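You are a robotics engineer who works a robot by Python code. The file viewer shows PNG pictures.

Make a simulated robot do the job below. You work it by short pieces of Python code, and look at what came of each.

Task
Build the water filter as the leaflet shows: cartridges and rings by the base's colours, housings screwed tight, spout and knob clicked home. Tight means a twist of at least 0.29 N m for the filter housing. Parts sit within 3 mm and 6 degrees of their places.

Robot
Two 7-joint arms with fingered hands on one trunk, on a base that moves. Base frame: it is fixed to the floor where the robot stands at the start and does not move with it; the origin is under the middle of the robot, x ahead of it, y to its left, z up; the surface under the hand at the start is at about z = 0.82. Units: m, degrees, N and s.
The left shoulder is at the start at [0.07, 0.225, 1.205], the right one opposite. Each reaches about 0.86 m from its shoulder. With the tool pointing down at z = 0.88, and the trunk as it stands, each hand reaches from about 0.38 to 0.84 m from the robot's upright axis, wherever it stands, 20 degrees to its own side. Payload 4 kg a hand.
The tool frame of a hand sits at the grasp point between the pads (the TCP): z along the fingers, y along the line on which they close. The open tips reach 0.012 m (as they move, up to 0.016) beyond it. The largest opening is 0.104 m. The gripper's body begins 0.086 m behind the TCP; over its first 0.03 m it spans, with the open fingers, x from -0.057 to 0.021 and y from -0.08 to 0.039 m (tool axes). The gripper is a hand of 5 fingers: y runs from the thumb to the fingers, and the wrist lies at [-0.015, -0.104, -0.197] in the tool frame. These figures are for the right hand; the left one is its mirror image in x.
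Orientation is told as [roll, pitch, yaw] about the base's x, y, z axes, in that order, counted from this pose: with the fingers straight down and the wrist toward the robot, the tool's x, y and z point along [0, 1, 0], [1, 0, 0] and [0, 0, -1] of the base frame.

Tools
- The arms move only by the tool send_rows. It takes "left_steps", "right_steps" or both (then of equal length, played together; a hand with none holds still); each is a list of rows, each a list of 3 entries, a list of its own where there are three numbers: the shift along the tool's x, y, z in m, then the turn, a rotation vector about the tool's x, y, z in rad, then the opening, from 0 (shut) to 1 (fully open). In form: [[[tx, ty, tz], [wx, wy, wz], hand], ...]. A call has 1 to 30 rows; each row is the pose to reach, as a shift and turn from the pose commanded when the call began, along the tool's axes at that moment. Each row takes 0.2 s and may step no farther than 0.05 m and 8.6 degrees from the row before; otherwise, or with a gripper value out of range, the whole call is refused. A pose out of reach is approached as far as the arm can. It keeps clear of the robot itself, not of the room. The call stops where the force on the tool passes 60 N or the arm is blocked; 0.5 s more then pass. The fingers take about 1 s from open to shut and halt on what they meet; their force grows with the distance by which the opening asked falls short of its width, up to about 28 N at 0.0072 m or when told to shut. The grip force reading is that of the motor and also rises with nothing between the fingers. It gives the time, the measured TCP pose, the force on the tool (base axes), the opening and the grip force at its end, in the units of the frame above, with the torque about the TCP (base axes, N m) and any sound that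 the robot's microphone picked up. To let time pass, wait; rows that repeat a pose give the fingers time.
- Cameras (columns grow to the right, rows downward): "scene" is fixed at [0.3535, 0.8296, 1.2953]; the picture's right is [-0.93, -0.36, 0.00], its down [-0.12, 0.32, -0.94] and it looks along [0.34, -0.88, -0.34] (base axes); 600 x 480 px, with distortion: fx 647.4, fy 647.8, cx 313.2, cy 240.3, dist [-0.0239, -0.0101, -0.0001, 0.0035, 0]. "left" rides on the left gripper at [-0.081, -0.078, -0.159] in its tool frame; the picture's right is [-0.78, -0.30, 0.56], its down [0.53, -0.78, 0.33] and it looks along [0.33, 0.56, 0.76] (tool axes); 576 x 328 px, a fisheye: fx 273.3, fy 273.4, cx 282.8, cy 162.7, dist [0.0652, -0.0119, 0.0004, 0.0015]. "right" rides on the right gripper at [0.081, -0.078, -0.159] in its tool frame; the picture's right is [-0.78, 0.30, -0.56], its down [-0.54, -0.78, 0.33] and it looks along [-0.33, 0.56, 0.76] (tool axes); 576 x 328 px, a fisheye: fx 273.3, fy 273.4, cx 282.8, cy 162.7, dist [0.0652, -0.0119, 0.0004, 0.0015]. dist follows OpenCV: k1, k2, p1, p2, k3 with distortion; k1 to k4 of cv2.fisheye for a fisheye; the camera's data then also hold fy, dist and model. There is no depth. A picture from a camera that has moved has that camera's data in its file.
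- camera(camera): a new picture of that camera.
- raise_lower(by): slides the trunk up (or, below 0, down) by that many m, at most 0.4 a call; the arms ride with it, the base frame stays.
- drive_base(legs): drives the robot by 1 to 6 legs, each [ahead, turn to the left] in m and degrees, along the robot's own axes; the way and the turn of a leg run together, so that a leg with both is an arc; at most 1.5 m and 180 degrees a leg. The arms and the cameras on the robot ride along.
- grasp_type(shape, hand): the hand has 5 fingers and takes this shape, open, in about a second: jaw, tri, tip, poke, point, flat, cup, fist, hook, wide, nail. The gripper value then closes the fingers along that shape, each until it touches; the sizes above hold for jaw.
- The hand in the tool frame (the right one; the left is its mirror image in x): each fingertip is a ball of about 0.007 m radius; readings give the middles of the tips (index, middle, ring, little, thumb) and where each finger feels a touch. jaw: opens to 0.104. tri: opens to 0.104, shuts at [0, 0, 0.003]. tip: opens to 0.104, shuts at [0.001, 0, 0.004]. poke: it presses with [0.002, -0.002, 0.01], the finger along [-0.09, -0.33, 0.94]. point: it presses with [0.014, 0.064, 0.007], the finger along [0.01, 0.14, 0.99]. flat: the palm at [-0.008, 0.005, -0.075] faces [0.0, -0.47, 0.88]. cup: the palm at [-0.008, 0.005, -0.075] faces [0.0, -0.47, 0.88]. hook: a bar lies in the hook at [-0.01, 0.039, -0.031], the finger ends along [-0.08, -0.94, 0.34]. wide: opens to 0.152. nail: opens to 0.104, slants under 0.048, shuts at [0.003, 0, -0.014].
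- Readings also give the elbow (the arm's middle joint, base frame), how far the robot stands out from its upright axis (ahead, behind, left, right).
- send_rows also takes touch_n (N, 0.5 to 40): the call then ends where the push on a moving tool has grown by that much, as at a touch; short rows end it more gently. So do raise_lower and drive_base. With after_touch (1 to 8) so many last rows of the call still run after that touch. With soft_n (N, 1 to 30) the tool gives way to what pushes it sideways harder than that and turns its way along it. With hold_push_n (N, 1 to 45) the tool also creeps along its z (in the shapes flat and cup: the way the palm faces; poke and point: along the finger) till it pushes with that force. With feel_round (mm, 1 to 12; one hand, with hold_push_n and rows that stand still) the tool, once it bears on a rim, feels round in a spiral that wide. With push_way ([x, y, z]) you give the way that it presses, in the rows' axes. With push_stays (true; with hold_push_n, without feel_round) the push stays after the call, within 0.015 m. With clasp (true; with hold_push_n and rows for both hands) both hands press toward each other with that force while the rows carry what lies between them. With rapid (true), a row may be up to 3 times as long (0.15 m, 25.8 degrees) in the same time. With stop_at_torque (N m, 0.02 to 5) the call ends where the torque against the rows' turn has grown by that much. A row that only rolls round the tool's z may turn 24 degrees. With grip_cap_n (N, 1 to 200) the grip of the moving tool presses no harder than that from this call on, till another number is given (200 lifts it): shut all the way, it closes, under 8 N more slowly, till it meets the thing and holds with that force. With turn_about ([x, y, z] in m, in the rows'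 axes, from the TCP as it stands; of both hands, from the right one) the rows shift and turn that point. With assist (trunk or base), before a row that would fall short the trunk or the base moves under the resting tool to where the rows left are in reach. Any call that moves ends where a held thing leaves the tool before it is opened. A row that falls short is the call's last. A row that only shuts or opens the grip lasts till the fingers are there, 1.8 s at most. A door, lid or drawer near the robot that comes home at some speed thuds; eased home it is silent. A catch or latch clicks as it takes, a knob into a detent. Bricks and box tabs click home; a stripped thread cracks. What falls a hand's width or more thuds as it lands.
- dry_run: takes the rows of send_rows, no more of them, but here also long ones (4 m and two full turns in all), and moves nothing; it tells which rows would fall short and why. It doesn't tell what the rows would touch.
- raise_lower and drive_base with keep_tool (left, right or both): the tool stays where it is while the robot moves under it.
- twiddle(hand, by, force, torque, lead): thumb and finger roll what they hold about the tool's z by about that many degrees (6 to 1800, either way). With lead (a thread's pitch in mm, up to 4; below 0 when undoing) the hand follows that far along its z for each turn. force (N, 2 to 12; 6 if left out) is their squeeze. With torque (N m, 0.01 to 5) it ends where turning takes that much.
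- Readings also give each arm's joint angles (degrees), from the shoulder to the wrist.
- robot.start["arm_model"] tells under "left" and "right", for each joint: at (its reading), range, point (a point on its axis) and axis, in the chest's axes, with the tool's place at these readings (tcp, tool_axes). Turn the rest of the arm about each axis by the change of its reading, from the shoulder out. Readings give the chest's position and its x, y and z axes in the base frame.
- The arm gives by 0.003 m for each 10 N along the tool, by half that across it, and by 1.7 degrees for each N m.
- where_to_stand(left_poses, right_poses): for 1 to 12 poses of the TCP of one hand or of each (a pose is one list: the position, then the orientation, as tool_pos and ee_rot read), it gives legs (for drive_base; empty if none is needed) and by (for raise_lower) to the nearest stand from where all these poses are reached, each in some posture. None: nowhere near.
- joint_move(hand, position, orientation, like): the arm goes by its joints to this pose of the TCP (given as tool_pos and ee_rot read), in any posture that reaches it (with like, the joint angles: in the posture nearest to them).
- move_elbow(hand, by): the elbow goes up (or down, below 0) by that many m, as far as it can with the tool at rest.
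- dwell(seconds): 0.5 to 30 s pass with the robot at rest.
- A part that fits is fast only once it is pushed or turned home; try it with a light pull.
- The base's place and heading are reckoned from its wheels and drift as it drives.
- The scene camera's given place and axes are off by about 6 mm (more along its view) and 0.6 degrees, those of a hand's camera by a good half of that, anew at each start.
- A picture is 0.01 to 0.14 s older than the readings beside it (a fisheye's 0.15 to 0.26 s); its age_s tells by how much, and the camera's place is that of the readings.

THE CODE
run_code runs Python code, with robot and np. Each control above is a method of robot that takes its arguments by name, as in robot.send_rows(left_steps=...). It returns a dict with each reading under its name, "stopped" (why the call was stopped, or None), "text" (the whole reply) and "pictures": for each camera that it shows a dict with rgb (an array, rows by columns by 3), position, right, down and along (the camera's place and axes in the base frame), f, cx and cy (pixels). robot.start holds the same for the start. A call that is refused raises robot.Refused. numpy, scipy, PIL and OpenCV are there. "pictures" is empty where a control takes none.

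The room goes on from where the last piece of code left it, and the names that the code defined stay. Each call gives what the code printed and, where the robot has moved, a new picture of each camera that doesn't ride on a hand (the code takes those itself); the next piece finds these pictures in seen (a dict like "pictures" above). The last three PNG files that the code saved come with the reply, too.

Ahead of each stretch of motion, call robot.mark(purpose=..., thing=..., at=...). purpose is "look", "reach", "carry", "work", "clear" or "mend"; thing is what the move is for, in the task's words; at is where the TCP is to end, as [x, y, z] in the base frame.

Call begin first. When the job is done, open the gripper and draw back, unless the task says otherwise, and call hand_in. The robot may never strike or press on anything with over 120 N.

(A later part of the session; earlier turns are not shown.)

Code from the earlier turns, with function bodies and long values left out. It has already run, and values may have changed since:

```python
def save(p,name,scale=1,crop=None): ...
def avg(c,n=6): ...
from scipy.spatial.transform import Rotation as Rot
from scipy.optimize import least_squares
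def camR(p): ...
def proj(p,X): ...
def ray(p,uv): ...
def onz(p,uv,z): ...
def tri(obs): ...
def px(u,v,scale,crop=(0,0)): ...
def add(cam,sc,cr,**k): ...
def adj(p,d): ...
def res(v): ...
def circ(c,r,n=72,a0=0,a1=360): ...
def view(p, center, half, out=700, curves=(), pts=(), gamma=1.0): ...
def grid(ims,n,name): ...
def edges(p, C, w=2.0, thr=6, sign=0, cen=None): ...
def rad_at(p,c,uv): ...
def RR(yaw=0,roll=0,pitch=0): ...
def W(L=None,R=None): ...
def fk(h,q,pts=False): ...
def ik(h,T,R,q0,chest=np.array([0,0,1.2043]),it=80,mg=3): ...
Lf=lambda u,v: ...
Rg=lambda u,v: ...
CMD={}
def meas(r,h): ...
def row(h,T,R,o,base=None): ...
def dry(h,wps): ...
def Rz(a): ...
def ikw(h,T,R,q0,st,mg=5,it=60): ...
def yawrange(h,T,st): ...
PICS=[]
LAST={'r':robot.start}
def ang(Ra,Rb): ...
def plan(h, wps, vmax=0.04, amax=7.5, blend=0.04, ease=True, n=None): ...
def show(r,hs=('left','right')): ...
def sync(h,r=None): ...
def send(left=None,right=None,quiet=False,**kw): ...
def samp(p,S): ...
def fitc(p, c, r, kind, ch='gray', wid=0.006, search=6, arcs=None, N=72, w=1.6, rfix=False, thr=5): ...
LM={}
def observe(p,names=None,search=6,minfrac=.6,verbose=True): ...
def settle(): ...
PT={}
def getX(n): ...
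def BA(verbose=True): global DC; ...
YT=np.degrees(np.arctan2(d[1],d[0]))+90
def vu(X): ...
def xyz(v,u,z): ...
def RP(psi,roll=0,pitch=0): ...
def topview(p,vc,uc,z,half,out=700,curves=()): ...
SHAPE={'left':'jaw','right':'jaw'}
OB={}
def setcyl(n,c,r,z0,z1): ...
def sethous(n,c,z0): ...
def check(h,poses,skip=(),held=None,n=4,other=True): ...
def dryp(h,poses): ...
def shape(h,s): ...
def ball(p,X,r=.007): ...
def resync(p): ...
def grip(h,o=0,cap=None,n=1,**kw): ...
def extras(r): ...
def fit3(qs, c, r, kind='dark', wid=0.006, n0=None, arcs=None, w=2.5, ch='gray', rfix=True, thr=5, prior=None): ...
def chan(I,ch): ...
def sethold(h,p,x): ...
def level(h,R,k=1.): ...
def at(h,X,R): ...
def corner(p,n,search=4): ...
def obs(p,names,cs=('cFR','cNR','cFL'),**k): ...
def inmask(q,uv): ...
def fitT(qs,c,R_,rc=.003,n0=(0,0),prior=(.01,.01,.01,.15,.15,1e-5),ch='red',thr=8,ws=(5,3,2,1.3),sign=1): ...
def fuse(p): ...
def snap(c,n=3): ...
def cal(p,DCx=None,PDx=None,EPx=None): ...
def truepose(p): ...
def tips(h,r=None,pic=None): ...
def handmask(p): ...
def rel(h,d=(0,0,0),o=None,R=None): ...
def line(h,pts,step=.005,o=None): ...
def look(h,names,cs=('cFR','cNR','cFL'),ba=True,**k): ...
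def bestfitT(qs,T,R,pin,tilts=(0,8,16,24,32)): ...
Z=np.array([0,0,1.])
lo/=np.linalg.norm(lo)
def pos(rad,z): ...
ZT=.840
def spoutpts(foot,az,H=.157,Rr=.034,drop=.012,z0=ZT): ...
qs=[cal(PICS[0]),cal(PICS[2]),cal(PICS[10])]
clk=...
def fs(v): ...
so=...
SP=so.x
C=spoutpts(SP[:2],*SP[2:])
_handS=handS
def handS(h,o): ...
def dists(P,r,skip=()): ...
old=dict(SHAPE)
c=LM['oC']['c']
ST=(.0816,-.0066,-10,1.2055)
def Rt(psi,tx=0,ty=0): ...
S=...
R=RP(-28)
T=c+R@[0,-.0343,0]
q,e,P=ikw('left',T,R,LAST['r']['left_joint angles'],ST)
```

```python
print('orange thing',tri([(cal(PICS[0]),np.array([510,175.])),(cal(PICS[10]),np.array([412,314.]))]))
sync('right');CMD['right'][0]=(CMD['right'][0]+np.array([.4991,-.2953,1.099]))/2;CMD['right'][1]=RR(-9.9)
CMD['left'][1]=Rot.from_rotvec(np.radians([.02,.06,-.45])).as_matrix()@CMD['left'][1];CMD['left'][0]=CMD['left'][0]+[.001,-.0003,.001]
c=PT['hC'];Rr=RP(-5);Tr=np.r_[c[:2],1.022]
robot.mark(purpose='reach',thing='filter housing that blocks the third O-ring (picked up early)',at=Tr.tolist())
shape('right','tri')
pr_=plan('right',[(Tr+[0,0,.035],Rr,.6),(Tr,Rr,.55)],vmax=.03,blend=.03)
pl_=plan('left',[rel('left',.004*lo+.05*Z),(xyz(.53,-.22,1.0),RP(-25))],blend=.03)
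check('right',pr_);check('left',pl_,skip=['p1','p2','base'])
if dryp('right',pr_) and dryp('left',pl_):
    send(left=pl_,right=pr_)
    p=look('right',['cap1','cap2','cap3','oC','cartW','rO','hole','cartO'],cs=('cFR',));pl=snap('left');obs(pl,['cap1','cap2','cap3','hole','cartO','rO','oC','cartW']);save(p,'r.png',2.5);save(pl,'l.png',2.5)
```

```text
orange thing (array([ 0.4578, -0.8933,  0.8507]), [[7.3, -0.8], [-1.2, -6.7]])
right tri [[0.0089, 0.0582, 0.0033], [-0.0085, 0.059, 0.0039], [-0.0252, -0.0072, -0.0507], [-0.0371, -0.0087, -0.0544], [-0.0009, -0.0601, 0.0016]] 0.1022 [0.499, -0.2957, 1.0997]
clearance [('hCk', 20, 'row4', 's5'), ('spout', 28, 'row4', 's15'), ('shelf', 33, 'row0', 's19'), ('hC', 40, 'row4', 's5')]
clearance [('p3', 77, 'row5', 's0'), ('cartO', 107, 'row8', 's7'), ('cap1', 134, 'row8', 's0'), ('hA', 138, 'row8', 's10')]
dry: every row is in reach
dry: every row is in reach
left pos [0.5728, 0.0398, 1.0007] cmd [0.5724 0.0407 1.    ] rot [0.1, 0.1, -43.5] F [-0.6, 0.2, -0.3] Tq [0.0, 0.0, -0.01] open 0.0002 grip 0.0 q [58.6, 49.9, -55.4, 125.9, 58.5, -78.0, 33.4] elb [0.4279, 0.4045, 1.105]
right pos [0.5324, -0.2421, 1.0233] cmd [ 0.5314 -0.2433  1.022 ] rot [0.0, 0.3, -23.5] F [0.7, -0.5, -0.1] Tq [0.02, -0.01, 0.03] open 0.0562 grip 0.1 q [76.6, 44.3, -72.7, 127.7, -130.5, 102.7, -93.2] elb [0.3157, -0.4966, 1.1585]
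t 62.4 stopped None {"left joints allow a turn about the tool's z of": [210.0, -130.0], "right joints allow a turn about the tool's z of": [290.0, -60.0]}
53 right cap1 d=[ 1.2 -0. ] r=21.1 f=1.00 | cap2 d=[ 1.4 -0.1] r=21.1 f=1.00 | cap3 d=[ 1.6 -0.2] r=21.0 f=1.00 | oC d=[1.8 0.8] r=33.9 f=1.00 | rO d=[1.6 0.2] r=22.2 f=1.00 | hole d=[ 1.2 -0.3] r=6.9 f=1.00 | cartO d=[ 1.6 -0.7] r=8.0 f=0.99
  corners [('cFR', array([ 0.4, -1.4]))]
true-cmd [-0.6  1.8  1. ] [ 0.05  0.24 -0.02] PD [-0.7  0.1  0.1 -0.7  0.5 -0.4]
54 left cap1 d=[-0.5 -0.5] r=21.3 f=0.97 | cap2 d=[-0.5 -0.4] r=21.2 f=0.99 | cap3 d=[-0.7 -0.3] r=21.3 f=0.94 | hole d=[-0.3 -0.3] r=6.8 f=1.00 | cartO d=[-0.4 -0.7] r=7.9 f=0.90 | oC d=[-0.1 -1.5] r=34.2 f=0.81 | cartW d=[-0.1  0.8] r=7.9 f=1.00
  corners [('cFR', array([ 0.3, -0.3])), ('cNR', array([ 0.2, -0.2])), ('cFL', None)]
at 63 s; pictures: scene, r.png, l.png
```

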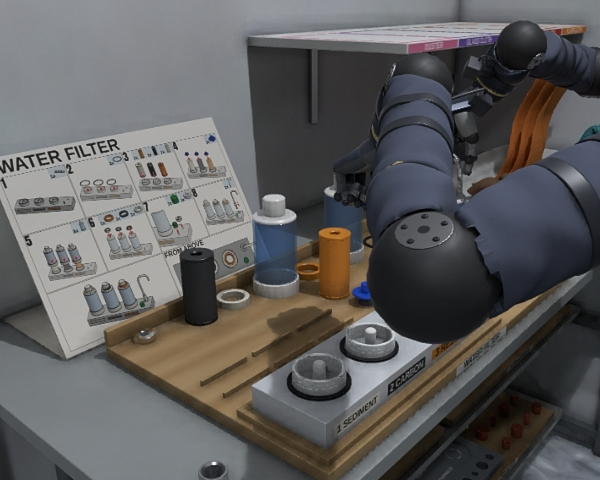

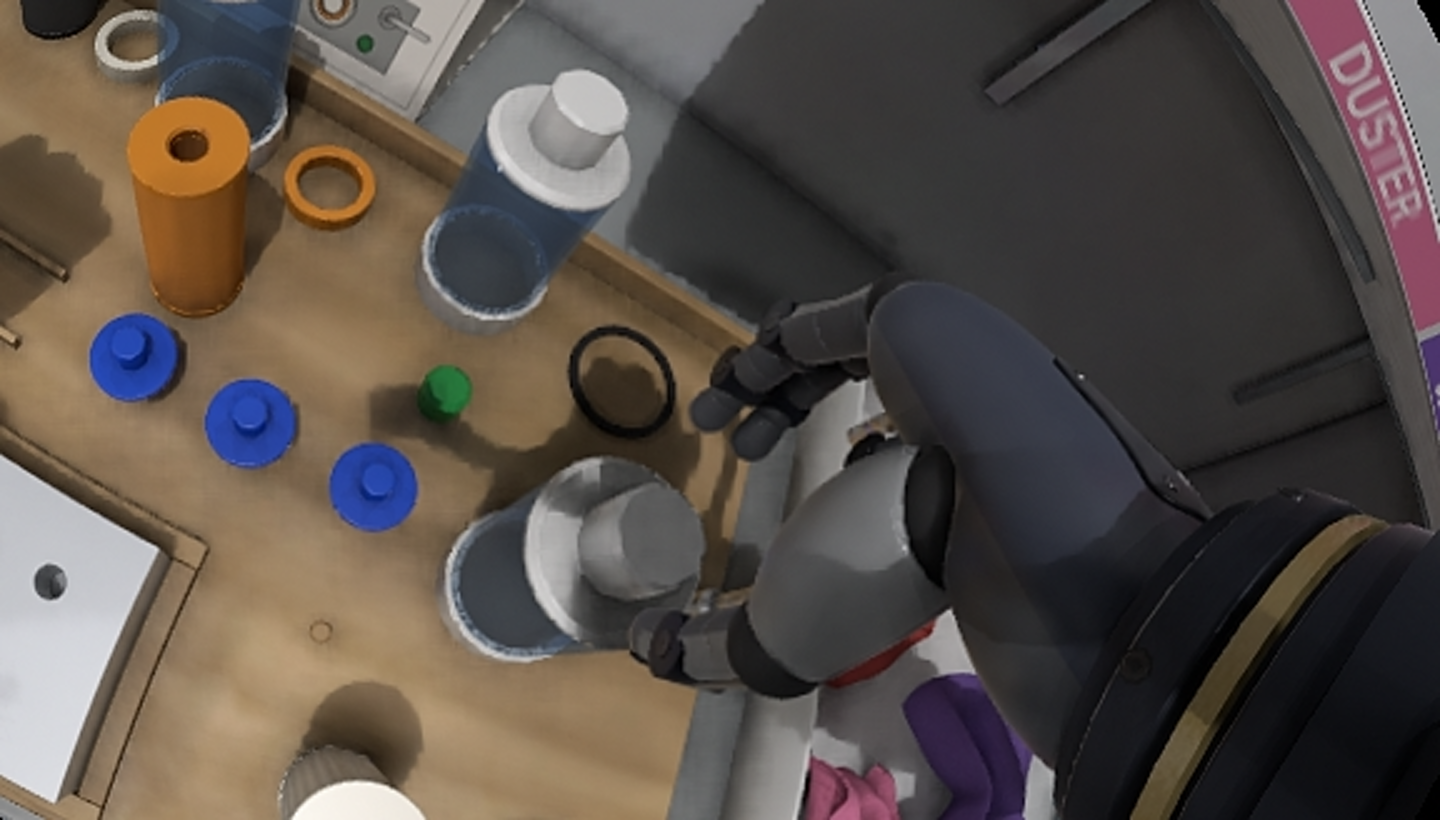

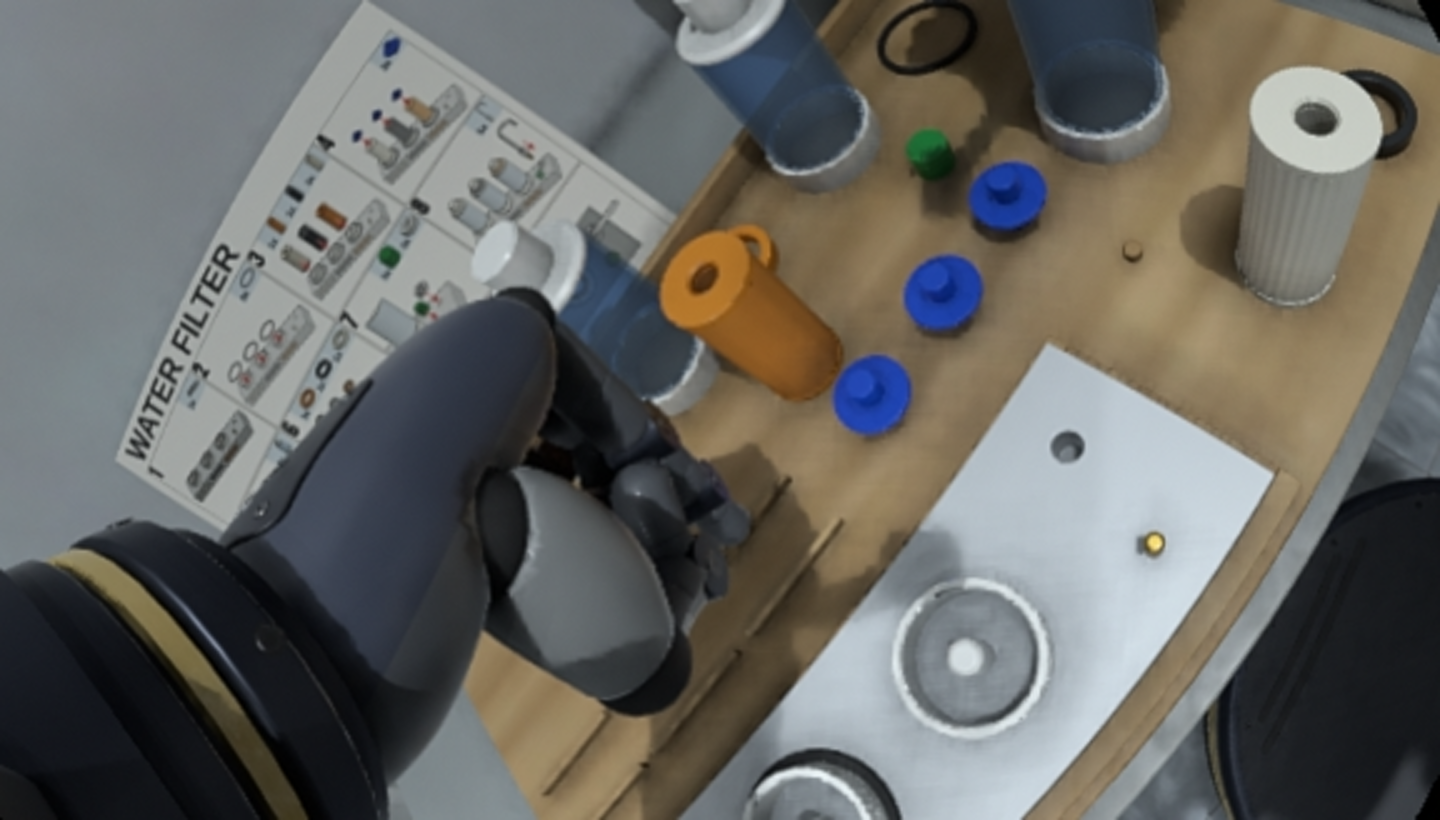

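```python
obs(pl,['p3','p3T'],cs=());BA()
def fitS(qs,c,feats,n0=(0,0),prior=(.01,.01,.01,.1,.1),ws=(4,2.5,1.5,1.2),thr=10,verbose=True):
    # solid of revolution; feats: ('c',r,z,'all'|'near'|'far',ch,sign) circles, ('s',r,z0,z1,ch,sign) side outlines; sign +1: inside brighter, -1: darker, 0: any
    x=np.r_[c,n0];x0=x.copy()
    def geom(q,x):
        M=Rot.from_rotvec([x[3],x[4],0]).as_matrix();cl=M.T@(q['position']-x[:3]);a0=np.arctan2(cl[1],cl[0]);D=np.hypot(cl[0],cl[1]);out=[]
        for f in feats:
            if len(f)>6 and q['cam'] not in f[6]: continue
            if f[0]=='c':
                n=int(np.clip(f[1]*2000,20,64));lim=np.arccos(min(1,f[1]/max(D,1e-6)))
                a=a0+{'all':np.linspace(0,2*np.pi,n,endpoint=False),'near':np.linspace(-lim,lim,n//2)*.92,'far':np.pi+np.linspace(-1,1,n//2)*(np.pi-lim)*.92}[f[3]]
                U=np.stack([np.cos(a),np.sin(a),0*a],1);P=f[1]*U+f[2]*Z;Tn=np.cross(Z,U)
            else:
                lim=np.arccos(min(.999,f[1]/max(D,1e-6)));n=int(np.clip((f[3]-f[2])*300,4,20));zz=np.tile(np.linspace(f[2],f[3],n),2);a=np.repeat([a0+lim,a0-lim],n)
                U=np.stack([np.cos(a),np.sin(a),0*a],1);P=f[1]*U+zz[:,None]*Z;Tn=np.tile(Z,(2*n,1))
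            out.append((x[:3]+P@M.T,Tn@M.T,U@M.T,f))
        return out
    for ww in ws:
        data=[]
        for q in qs:
            G=geom(q,x);Es=[];Ns=[];oks=[]
            for P,Tn,U,f in G:
                uv=proj(q,P);t=proj(q,P+1e-4*Tn)-uv;t/=np.linalg.norm(t,axis=1)[:,None];n=np.stack([t[:,1],-t[:,0]],1);n*=np.sign(np.sum(n*(proj(q,P+1e-4*U)-uv),1))[:,None]
                s=np.arange(-ww,ww+.01,.1);S=uv[:,None]+s[None,:,None]*n[:,None];A=samp(q,S-.7*n[:,None]);B=samp(q,S+.7*n[:,None])
                v=np.linalg.norm(A-B,axis=2)/1.5 if f[5]==0 else f[5]*(chan(A,f[4])-chan(B,f[4]))
                k=v.argmax(1);E=uv+s[k][:,None]*n;Es.append(E);Ns.append(n);oks.append((v.max(1)>thr)&(k>0)&(k<len(s)-1)&~inmask(q,E)&~inmask(q,uv))
            data.append((q,np.vstack(Es),np.vstack(Ns),np.concatenate(oks)))
        F=lambda x:np.concatenate([np.sum((proj(q,np.vstack([g[0] for g in geom(q,x)]))-E)*n,1)[ok] for q,E,n,ok in data])
        so=least_squares(lambda x:np.r_[F(x),(x-x0)/np.array(prior)*.7],x,loss='cauchy',f_scale=max(.5,ww/4),x_scale=[.001,.001,.001,.02,.02]);x=so.x
    if verbose: print('fitS',x[:3],'tilt',np.degrees(x[3:5]).round(1),'n',[f'{int(d[3].sum())}/{len(d[3])}' for d in data],'med',np.median(np.abs(F(x))).round(2))
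    return x,[np.vstack([g[0] for g in geom(q,x)]) for q in qs]
HOUS=[('c',.0378,0.0005,'near','blue',1),('s',.0378,.003,.019,'blue',1),('s',.0352,.03,.12,'blue',1),('c',.0352,.1235,'near','red',1),('c',.035,.1245,'far','gray',0),('c',.0178,.1565,'far','gray',0),('s',.018,.134,.153,'gray',0)]
def showfit(ps_,C,c,half,name='a.png',extra=(),gamma=.8,out=750): grid([view(cal(q),c,half,out,[c_]+list(extra),gamma=gamma) for q,c_ in zip(ps_,C)],len(ps_),name)
pr=PICS[53];ps=snap('scene')
x,C=fitS([cal(pr),cal(pl),cal(PICS[0])],np.r_[PT['hC'][:2],ZT],HOUS,prior=(.01,.01,.003,.001,.001));print(PT['hC'])
showfit([pr,pl,PICS[0]],C,x[:3]+.08*Z,.1,out=640)
save(ps,'b.png',7,(420,10,600,200))
```

```text
54 left p3 d=[-0.1 -0.7] r=28.4 f=0.92 | p3T d=[-0.2 -0.7] r=6.6 f=1.00
  corners []
cost 81.9 nobs 304 EP [-0.4623  1.146   1.1309]
scene [ -0.5   4.3  -5.7 -13.3  -4.2   3.6] sd [1.8 1.7 1.5 1.6 1.9 1.3]
left [ 0.  -0.7 -6.1 -7.1 -1.   3.6] sd [0.7 0.6 0.7 1.5 1.5 1.5]
right [-0.8  1.1 -4.9 -4.1  6.2  1.5] sd [1.  1.  1.  2.  2.1 1.9]
pic 47 [-0.1  0.6 -0.2  0.3 -0.  -0.1]
pic 49 [-0.3  0.7  0.  -0.   0.  -0.1]
pic 53 [-0.7  0.   0.1 -0.8  0.5 -0.4]
pic 54 [0.1 0.3 0.4 0.4 0.7 1. ]
bad [(0, 'rO', [-0.9, -0.6])]
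cFL[0.6473, 0.2795, 0.8806] cFR[0.5269, -0.0797, 0.8807] cNR[0.4229, -0.0447, 0.8806] cap1[0.6125, -0.0453, 0.8603] cap1T[0.6126, -0.0453, 0.8746] cap2[0.5917, -0.1069, 0.8604] cap2T[0.5917, -0.107, 0.8742] cap3[0.5711, -0.1685, 0.8604] cap3T[0.5711, -0.1684, 0.8747] cartK[0.8268, 0.0929, 0.9453] cartO[0.6695, -0.0605, 0.945] cartW[0.4266, -0.159, 0.945] collar[0.8675, 0.1777, 0.8517] hA[0.7641, -0.0425, 0.9977] hB[0.7057, -0.2123, 0.9976] hC[0.5313, -0.2436, 0.9976] hole[0.5067, -0.0361, 0.8807] oA[0.7591, 0.1546, 0.8429] oB[0.6596, 0.0445, 0.851] oC[0.6612, -0.3108, 0.843] p1[0.5784, 0.2457, 0.9002] p1T[0.5784, 0.2457, 0.9048] p2[0.5463, 0.1509, 0.9001] p2T[0.5463, 0.1508, 0.9048] p3[0.5146, 0.0562, 0.9001] p3T[0.5144, 0.0561, 0.9049] rK[0.3836, -0.2538, 0.8461] rO[0.7383, -0.1163, 0.8526] rW[0.8071, 0.0281, 0.8527] stem[0.4623, -0.0053, 0.8966] sd p2 [0.5712 0.5437 0.9169]
fitS [ 0.5313 -0.2432  0.841 ] tilt [0.5 0.3] n ['106/171', '42/171', '110/171'] med 0.3
[ 0.5313 -0.2436  0.9976]
at 63 s; pictures: a.png, b.png
```

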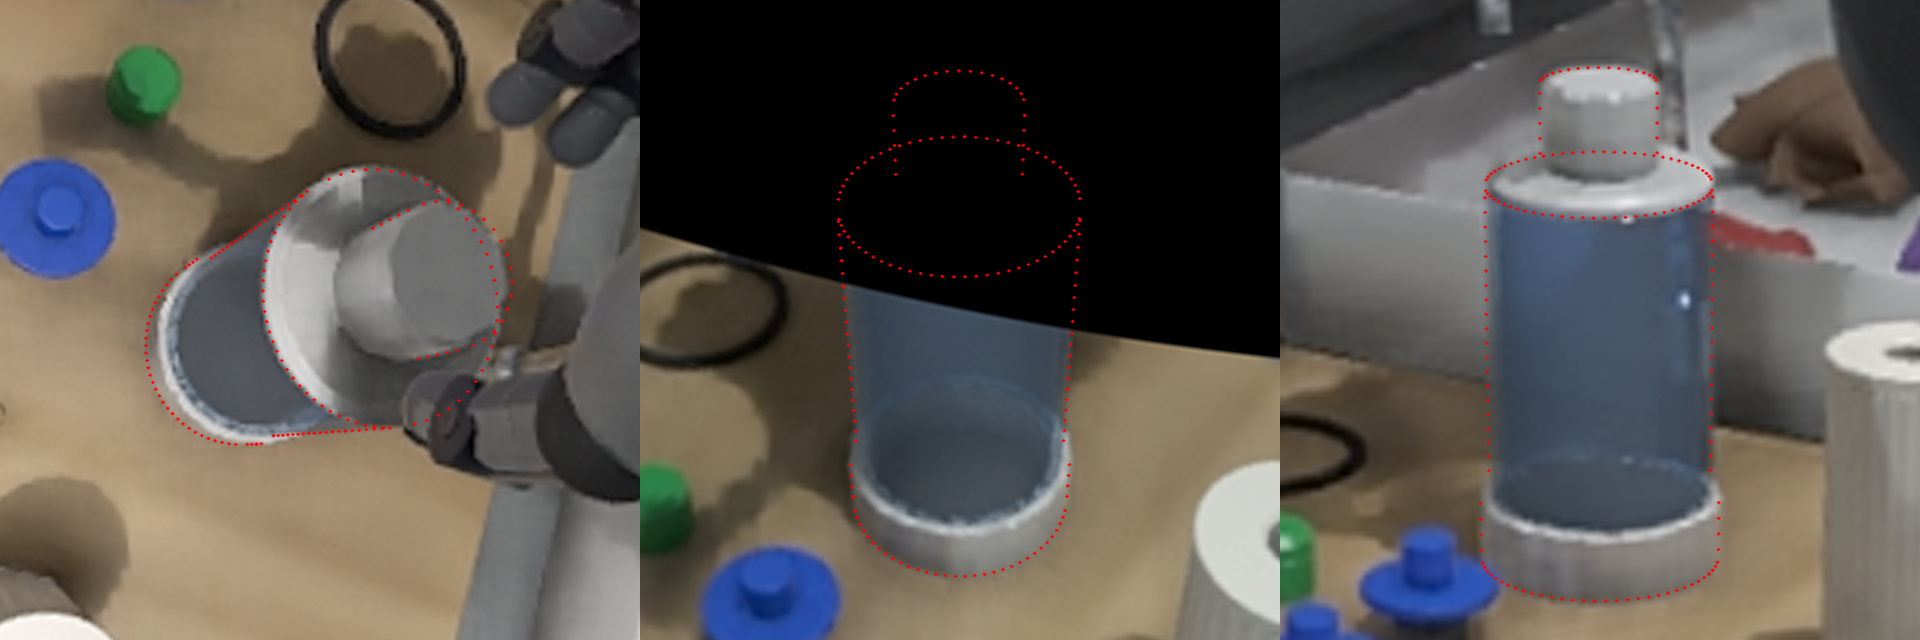

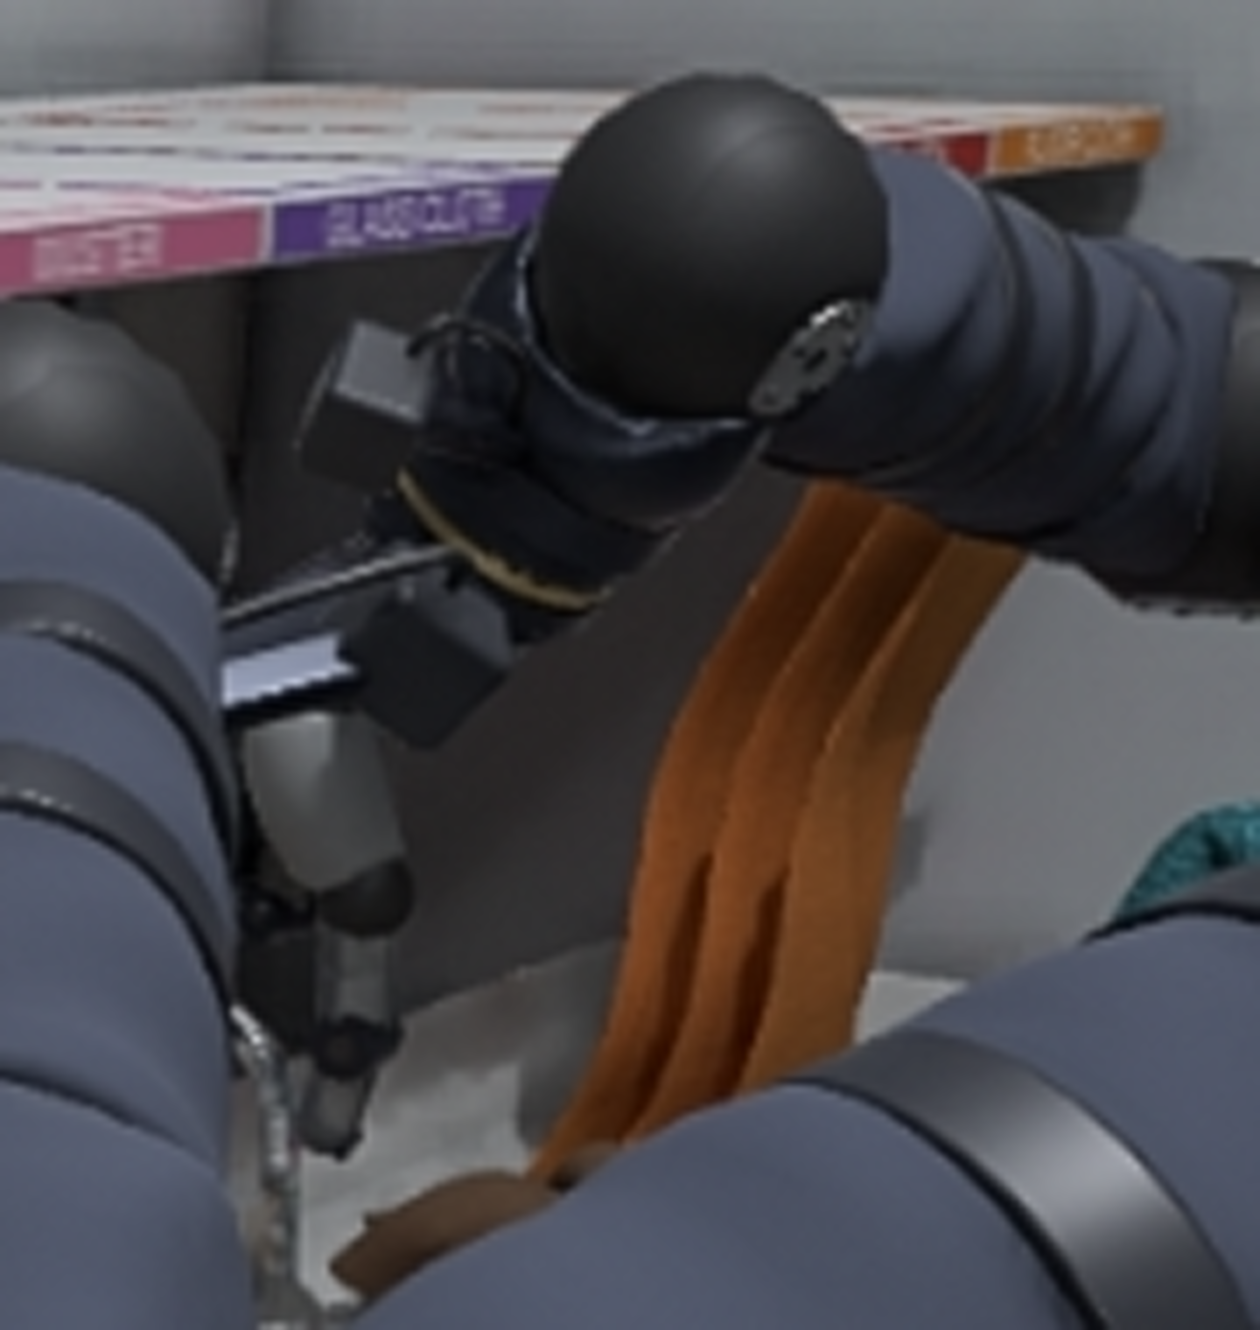

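```python
T,R=truepose(pr);tgt=np.r_[x[:2],.986]-R@[0,-.0003,0];d=tgt-T;print(d)
send(right=plan('right',[rel('right',d*[1,1,.3]),rel('right',d,.48)],vmax=.015,blend=.005))
r=grip('right',0,cap=18);extras(r)
robot.mark(purpose='carry',thing='filter housing, held aside till its step',at=xyz(.52,.25,1.10).tolist())
r=send(right=plan('right',[rel('right',[0,0,.03])],vmax=.015));extras(r)
p=look('right',['cap1','cap2','cap3','oC','rO','hole'],cs=('cFR',));r=LAST['r'];print(r['right_mean force'],r['right_touch'],r['right_fingertips'],r['right_gripper_force']);pl=snap('left');obs(pl,['cap1','cap2','cap3','hole','p3'],cs=('cFR','cNR'));BA(False)
T,R=truepose(p)
x,C=fitS([cal(p),cal(pl)],T+R@[0,0,.146],HOUS,prior=(.01,.01,.003,.05,.05));print(R.T@(x[:3]-T))
showfit([p,pl],C,x[:3]+.08*Z,.1)
```

```text
[ 0.0007 -0.0017 -0.037 ]
right pos [0.5314, -0.244, 0.9855] cmd [ 0.5321 -0.245   0.985 ] rot [0.0, 0.3, -23.5] F [0.5, -0.5, -0.3] Tq [0.01, -0.02, -0.01] open 0.0494 grip 0.0 q [72.6, 45.1, -76.1, 127.6, -136.1, 99.1, -92.0] elb [0.3095, -0.4993, 1.1403]
t 64.1 stopped None {"right joints allow a turn about the tool's z of": [280.0, -60.0]}
right pos [0.5319, -0.2442, 0.9857] cmd [ 0.5321 -0.245   0.985 ] rot [0.0, 0.3, -23.5] F [0.3, 0.3, 0.5] Tq [-0.02, 0.01, 0.02] open 0.0282 grip 9.8 q [72.7, 45.1, -76.1, 127.5, -136.1, 99.1, -92.1] elb [0.3095, -0.4993, 1.1403]
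t 65.4 stopped None {'left_mean force': [-0.14, 0.04, 0.08], 'right_mean force': [-0.18, 0.07, 0.28], 'right_touch': [None, [-0.0067, 0.0137, 0.0043], None, None, [0.0003, -0.0203, 0.0024]], "right joints allow a turn about the tool's z of": [280.0, -60.0]}
tips [[0.0095, 0.0213, 0.0041], [-0.009, 0.0196, 0.0032], [-0.0244, -0.0077, -0.0553], [-0.0367, -0.0084, -0.0609], [-0.0004, -0.0267, 0.004]]
  > right_touch: [-, [-0.0067, 0.0137, 0.0043], -, -, [0.0003, -0.0203, 0.0024]]
right pos [0.532, -0.2465, 1.0161] cmd [ 0.5321 -0.245   1.015 ] rot [0.0, 0.3, -23.5] F [0.8, 0.3, -1.9] Tq [0.01, -0.01, 0.02] open 0.0258 grip 18.1 q [76.0, 45.0, -73.4, 127.6, -131.5, 101.6, -93.3] elb [0.314, -0.4968, 1.1543]
t 66.7 stopped None {'right_touch': [[0.0075, 0.0146, 0.0046], [-0.0059, 0.015, 0.0046], None, None, [-0.0005, -0.0195, 0.0033]], "right joints allow a turn about the tool's z of": [290.0, -60.0]}
  > right_touch: [[0.0075, 0.0146, 0.0046], [-0.0059, 0.015, 0.0046], -, -, [-0.0005, -0.0195, 0.0033]]
56 right cap1 d=[ 0.  -0.6] r=21.2 f=0.97 | cap2 d=[ 0.2 -0.6] r=21.1 f=1.00 | cap3 d=[ 0.  -0.9] r=21.1 f=0.99 | oC d=[ 0.5 -0.5] r=34.0 f=0.85 | rO d=[ 0.5 -0.7] r=22.3 f=1.00 | hole d=[-0.1 -0.5] r=6.9 f=1.00
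  corners [('cFR', array([0.6, 0.1]))]
true-cmd [-0.8 -0.4  0.8] [ 0.06  0.23 -0.08] PD [ 0.   0.4 -0.2  0.2  0.3 -0.3]
[-0.37, -0.13, -1.81] [[0.0083, 0.0153, 0.0035], [-0.0068, 0.0149, 0.0044], None, None, [-0.0006, -0.0179, 0.0025]] [[0.0091, 0.0195, 0.0037], [-0.0089, 0.0192, 0.0037], [-0.0249, -0.0052, -0.0643], [-0.0373, -0.0055, -0.07], [-0.0004, -0.0245, 0.0033]] 18.1
57 left cap1 d=[-0.5 -0.2] r=21.2 f=0.96 | cap2 d=[-0.6  0.1] r=21.2 f=0.97 | cap3 d=[-0.5  0.1] r=21.3 f=0.92 | hole d=[-0.4  0. ] r=6.8 f=1.00 | p3 d=[-0.2 -0.3] r=28.4 f=0.99
  corners [('cFR', array([ 0.3, -0. ])), ('cNR', array([0.3, 0.2]))]
fitS [ 0.5313 -0.2449  0.8719] tilt [0.5 0.3] n ['81/171', '19/171'] med 0.2
[0.0005 0.0003 0.1439]
at 67 s; pictures: scene, a.png
```

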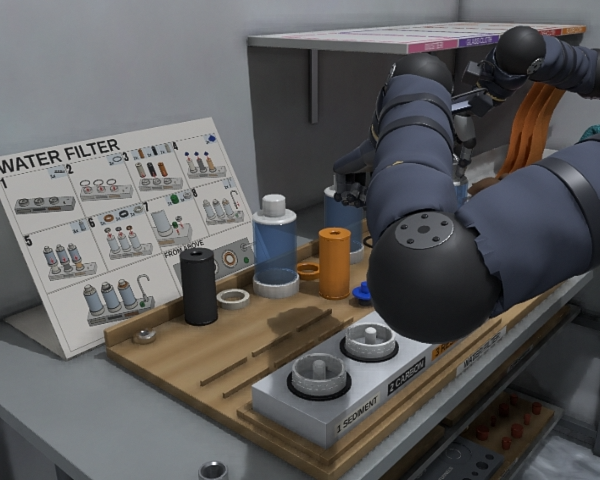

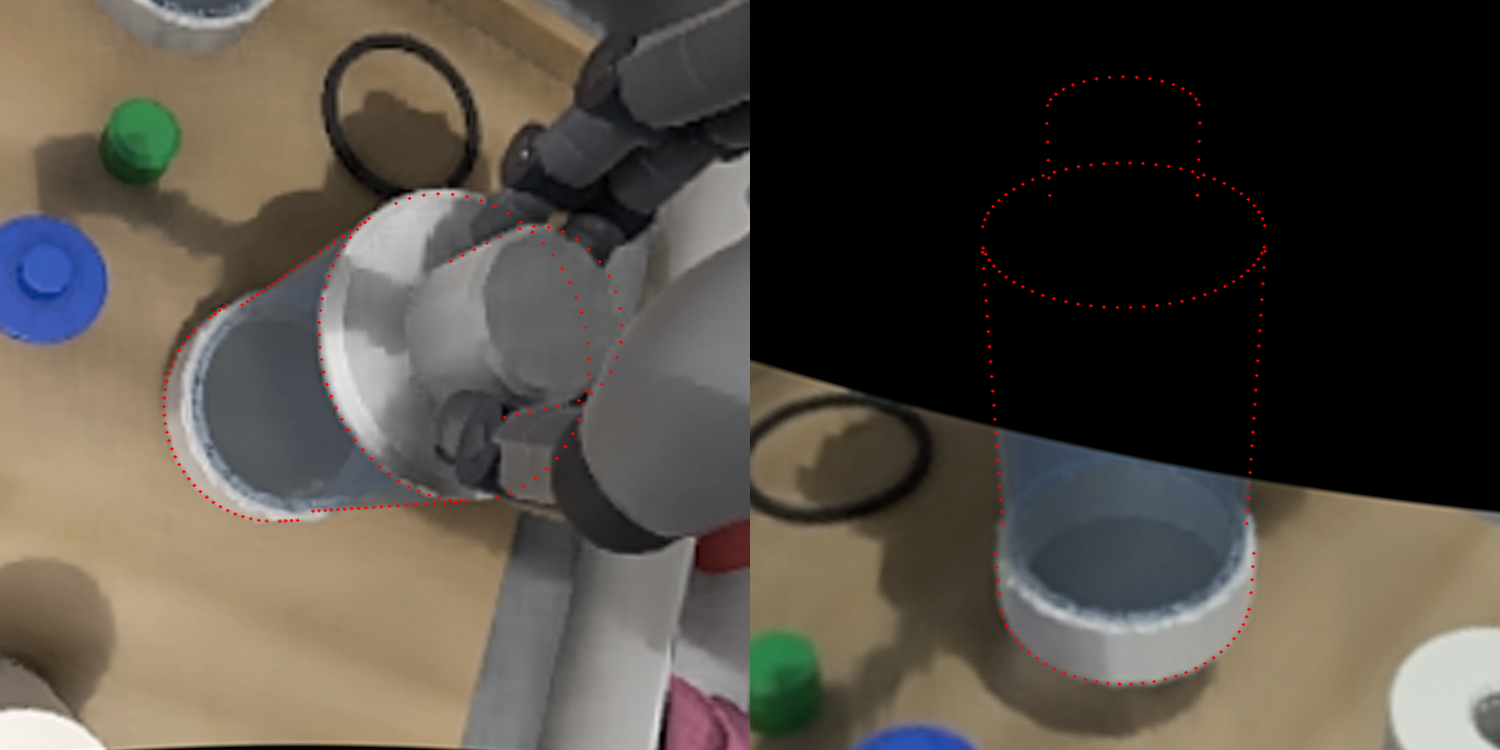

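```python
sethold('right',p,x)
del OB['hC'],OB['hCk']
HH=np.array([[0,0,z,.038] for z in (.04,.065,.09,.115)]+[[.03*np.cos(a),.03*np.sin(a),.137,.009] for a in np.linspace(0,6.28,12)])
pr_=plan('right',[(xyz(.52,.09,1.095),RP(-3)),(xyz(.51,.255,1.10),RP(0))],vmax=.03,blend=.04)
check('right',pr_,held=HH)
if dryp('right',pr_): send(right=pr_)
sethous('hB',getX('hB'),ZT);OB['hB']=('c',OB['hB'][1],.0355,ZT,ZT+.128)
SHAPE['left']='nail';CMD['left'][2]=1.0
c=LM['oC']['c'];Rp=Rt(-33,0,3);Pn=c+RP(-33+7)@[0,-.0343,0];Tp=Pn-Rp@[-.003,-.002,0]
pl_=plan('left',[(xyz(.58,-.01,.97),RP(-33),.5),(xyz(.655,.05,.905),Rp,.17),(np.r_[Tp[:2],.862],Rp,.16)],vmax=.03,blend=.03)
check('left',pl_,n=6);check('left',[(np.r_[Tp[:2],.833],Rp,.16)],n=6);dryp('left',pl_)
```

```text
held (array([0.0005, 0.0003, 0.1439]), array([-0.0072,  0.0043, -1.    ]))
clearance [('spout', 25, 'row0', 's15'), ('cap3', 35, 'row0', 's38'), ('cartW', 44, 'row3', 's48'), ('tub', 46, 'row8', 's37')]
dry: every row is in reach
right pos [0.4016, -0.403, 1.1002] cmd [ 0.4029 -0.4035  1.1   ] rot [0.0, 0.1, -18.6] F [0.7, -0.1, -1.7] Tq [0.03, 0.0, 0.05] open 0.0253 grip 17.8 q [87.3, 92.2, -64.0, 140.9, -102.8, 84.5, -122.7] elb [0.0616, -0.5675, 1.214]
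t 69.8 stopped None {'right_touch': [[0.0079, 0.016, 0.0045], [-0.0058, 0.0147, 0.0042], None, None, [0.001, -0.018, 0.0031]], "right joints allow a turn about the tool's z of": [40.0, -30.0]}
clearance [('hB', 10, 'row14', 's18'), ('spout', 23, 'row14', 's24'), ('hBk', 27, 'row14', 's18'), ('wall', 42, 'row14', 's14'), ('green', 42, 'row13', 's4'), ('cap3', 49, 'row11', 's4')]
clearance [('hB', 10, 'row0', 's18'), ('spout', 19, 'row0', 's24'), ('hBk', 27, 'row0', 's18'), ('wall', 33, 'row0', 's14'), ('green', 38, 'row0', 's5'), ('cap3', 64, 'row0', 's21')]
dry: every row is in reach
at 70 s; pictures: scene
```

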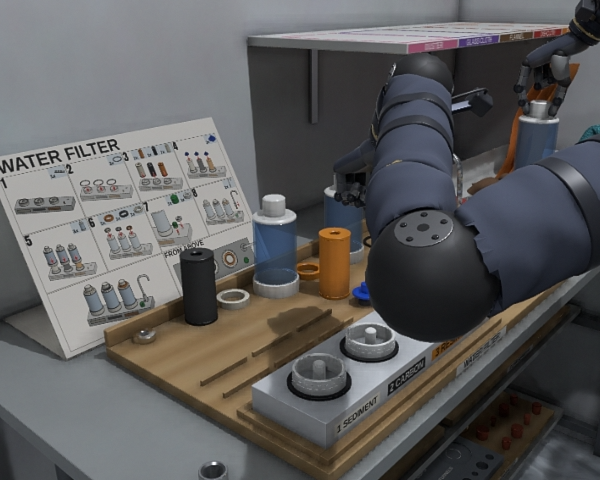

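```python
Rp=Rt(-31,0,3.5);Pn=c+RP(-31+9)@[0,-.0343,0];Tp=Pn-Rp@[-.003,-.002,0]
robot.mark(purpose='reach',thing='third O-ring',at=[*Tp[:2].tolist(),.835])
shape('left','nail')
pl_=plan('left',[(xyz(.58,-.01,.97),RP(-31),.4),(xyz(.655,.052,.905),Rp,.17),(np.r_[Tp[:2],.862],Rp,.16)],vmax=.03,blend=.03)
check('left',pl_,n=4);check('left',[(np.r_[Tp[:2],.833],Rp,.16)],n=4)
send(left=pl_)
p=look('left',['oC'],cs=(),minfrac=.4,ba=False);pr=snap('right');ps=snap('scene');save(p,'l.png',2.5);save(pr,'r.png',2.5)
T,R=truepose(p);x,C=fitT([cal(p)],c,.0343,prior=(.01,.01,.0002,.005,.005,1e-5));print('ring in tool',R.T@(x[:3]-T),LAST['r']['left_fingertips'],LAST['r']['left_mean force'])
```

```text
left nail [[0.0001, 0.0567, 0.0037], [0.0096, -0.004, -0.047], [0.025, -0.0077, -0.0551], [0.0371, -0.0088, -0.0623], [-0.0004, -0.0553, 0.0026]] 0.0964 [0.5727, 0.0399, 1.0007]
clearance [('hB', 14, 'row14', 's18'), ('spout', 17, 'row14', 's24'), ('hBk', 31, 'row14', 's18'), ('wall', 44, 'row14', 's14')]
clearance [('spout', 12, 'row0', 's24'), ('hB', 14, 'row0', 's18'), ('hBk', 31, 'row0', 's18'), ('wall', 35, 'row0', 's14')]
left pos [0.6404, -0.2891, 0.866] cmd [ 0.6386 -0.288   0.862 ] rot [3.4, -0.2, -49.4] F [-0.3, 0.6, -0.3] Tq [0.01, 0.0, 0.0] open 0.0182 grip 0.1 q [68.5, -7.7, -83.6, 58.0, 45.2, -55.1, 32.3] elb [0.48, 0.089, 1.0896]
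t 74.2 stopped None {'right_touch': [[0.0068, 0.0163, 0.0042], [-0.0073, 0.015, 0.0042], None, None, [0.0002, -0.0181, 0.0029]], "left joints allow a turn about the tool's z of": [50.0, -40.0]}
58 left oC d=[ 0.6 -0.4] r=34.2 f=0.78
  corners []
true-cmd [ 1.2 -1.1  3.9] [-0.21 -0.08  0.1 ] PD [0. 0. 0. 0. 0. 0.]
fitT [ 0.6618 -0.311   0.843 ] tilt [0.1 0. ] r 0.0343 n [50, 49] med 0.11
ring in tool [0.0011 0.0309 0.0231] [[-0.0027, 0.0152, -0.0145], [0.0096, -0.004, -0.047], [0.025, -0.0077, -0.0551], [0.0366, -0.0092, -0.0621], [-0.0025, -0.0157, -0.0148]] [-0.06, 0.15, 0.12]
at 75 s; pictures: scene, l.png, r.png
```

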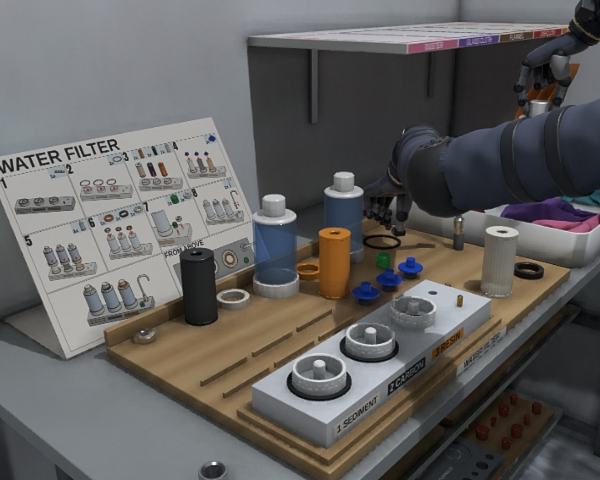

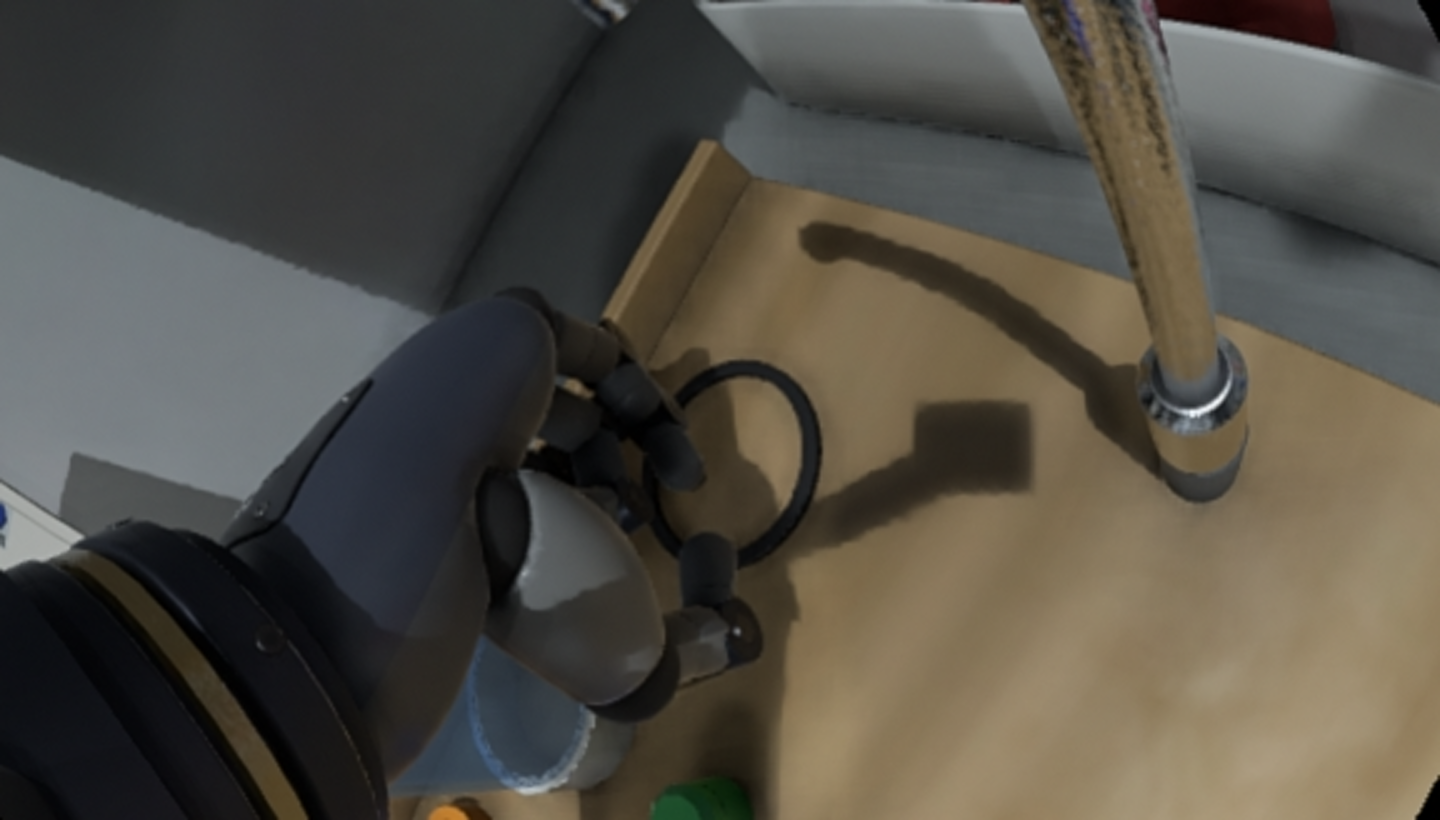

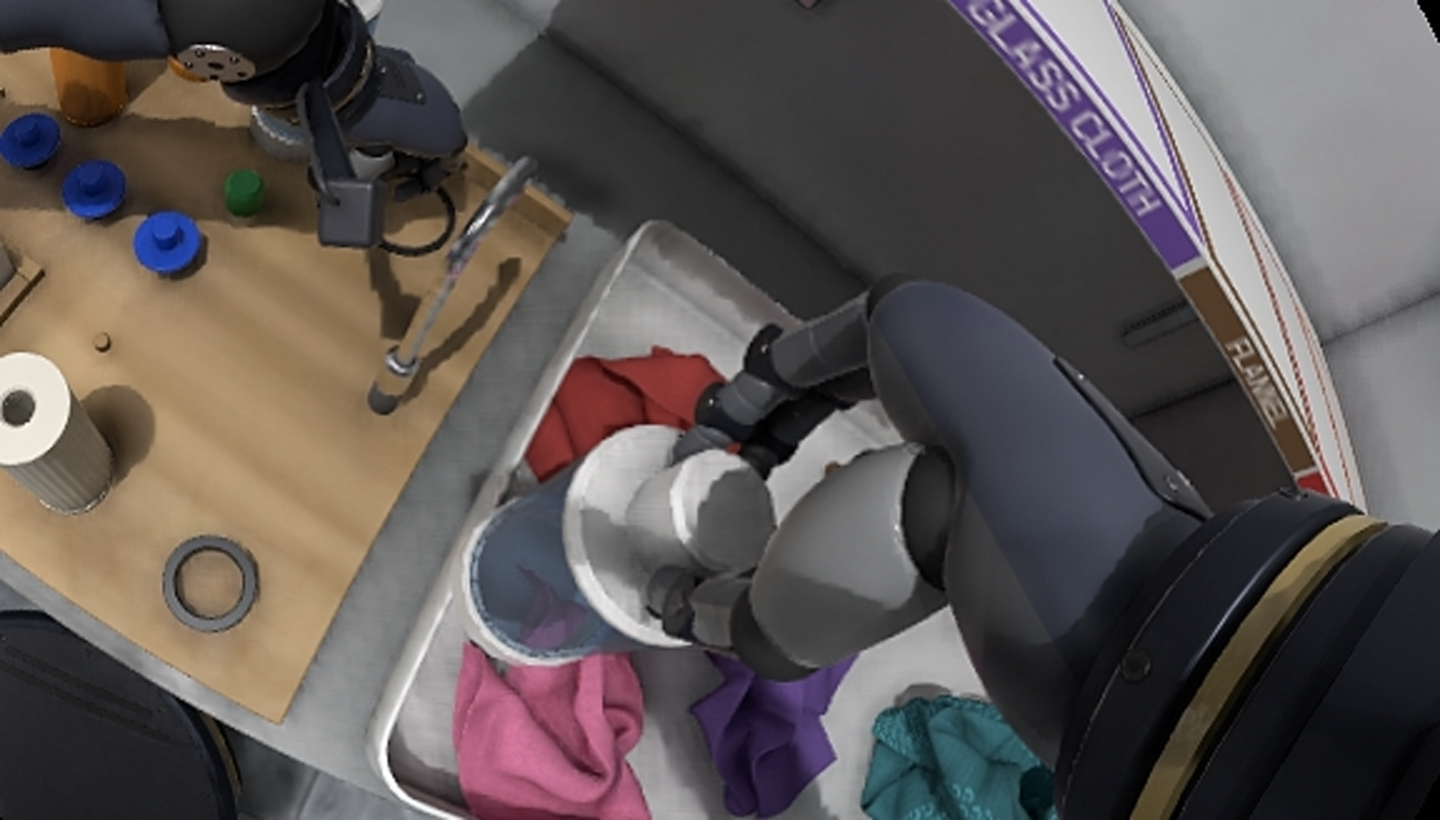

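```python
Pn=x[:3]+RP(-22)@[0,-.0343,0];d=Pn-(T+R@[-.003,-.0005,-.010]);print(d);dz=d[2];d[2]=0
r=send(left=line('left',[d-.01*Z,d+(dz+.006)*Z],step=.008)+[rel('left',d+(dz+k)*Z) for k in (.003,.001,-.001,-.003,-.005,-.007)],touch_n=3);extras(r);print(r['left_fingertips'])
p=snap('left');save(view(cal(p),Pn+.005*Z,.05,750,gamma=.7),'a.png')
```

```text
[-0.001   0.0023 -0.0327]
left pos [0.6399, -0.2879, 0.8337] cmd [ 0.6399 -0.2879  0.8337] rot [3.4, -0.3, -49.4] F [0.1, -0.2, 2.7] Tq [-0.03, 0.0, -0.03] open 0.0162 grip 0.1 q [65.5, -8.3, -84.4, 55.0, 43.1, -51.6, 31.8] elb [0.4704, 0.0851, 1.074]
t 77.2 stopped stopped in row 10 (left hand): the force on the tool changed by as much as was asked; the commanded pose now lies on the row's line, as far along as the tool got {'left_touch': [[-0.0067, 0.0112, -0.0071], None, None, None, [-0.0028, -0.0172, -0.0072]], 'right_touch': [[0.0064, 0.0166, 0.004], [-0.0071, 0.0143, 0.004], None, None, [0.0001, -0.0177, 0.003]], "left joints allow a turn about the tool's z of": [40.0, -40.0], 'stopped in row 10 (left hand)': "the force on the tool changed by as much as was asked; the commanded pose now lies on the row's line, as far along as the tool got"}
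  > left_touch: [[-0.0067, 0.0112, -0.0071], -, -, -, [-0.0028, -0.0172, -0.0072]]
  > right_touch: [[0.0064, 0.0166, 0.004], [-0.0071, 0.0143, 0.004], -, -, [0.0001, -0.0177, 0.003]]
[[-0.0027, 0.0152, -0.0145], [0.0096, -0.004, -0.047], [0.025, -0.0077, -0.0551], [0.0366, -0.0092, -0.0621], [-0.0025, -0.0162, -0.0145]]
at 77 s; pictures: scene, a.png
```

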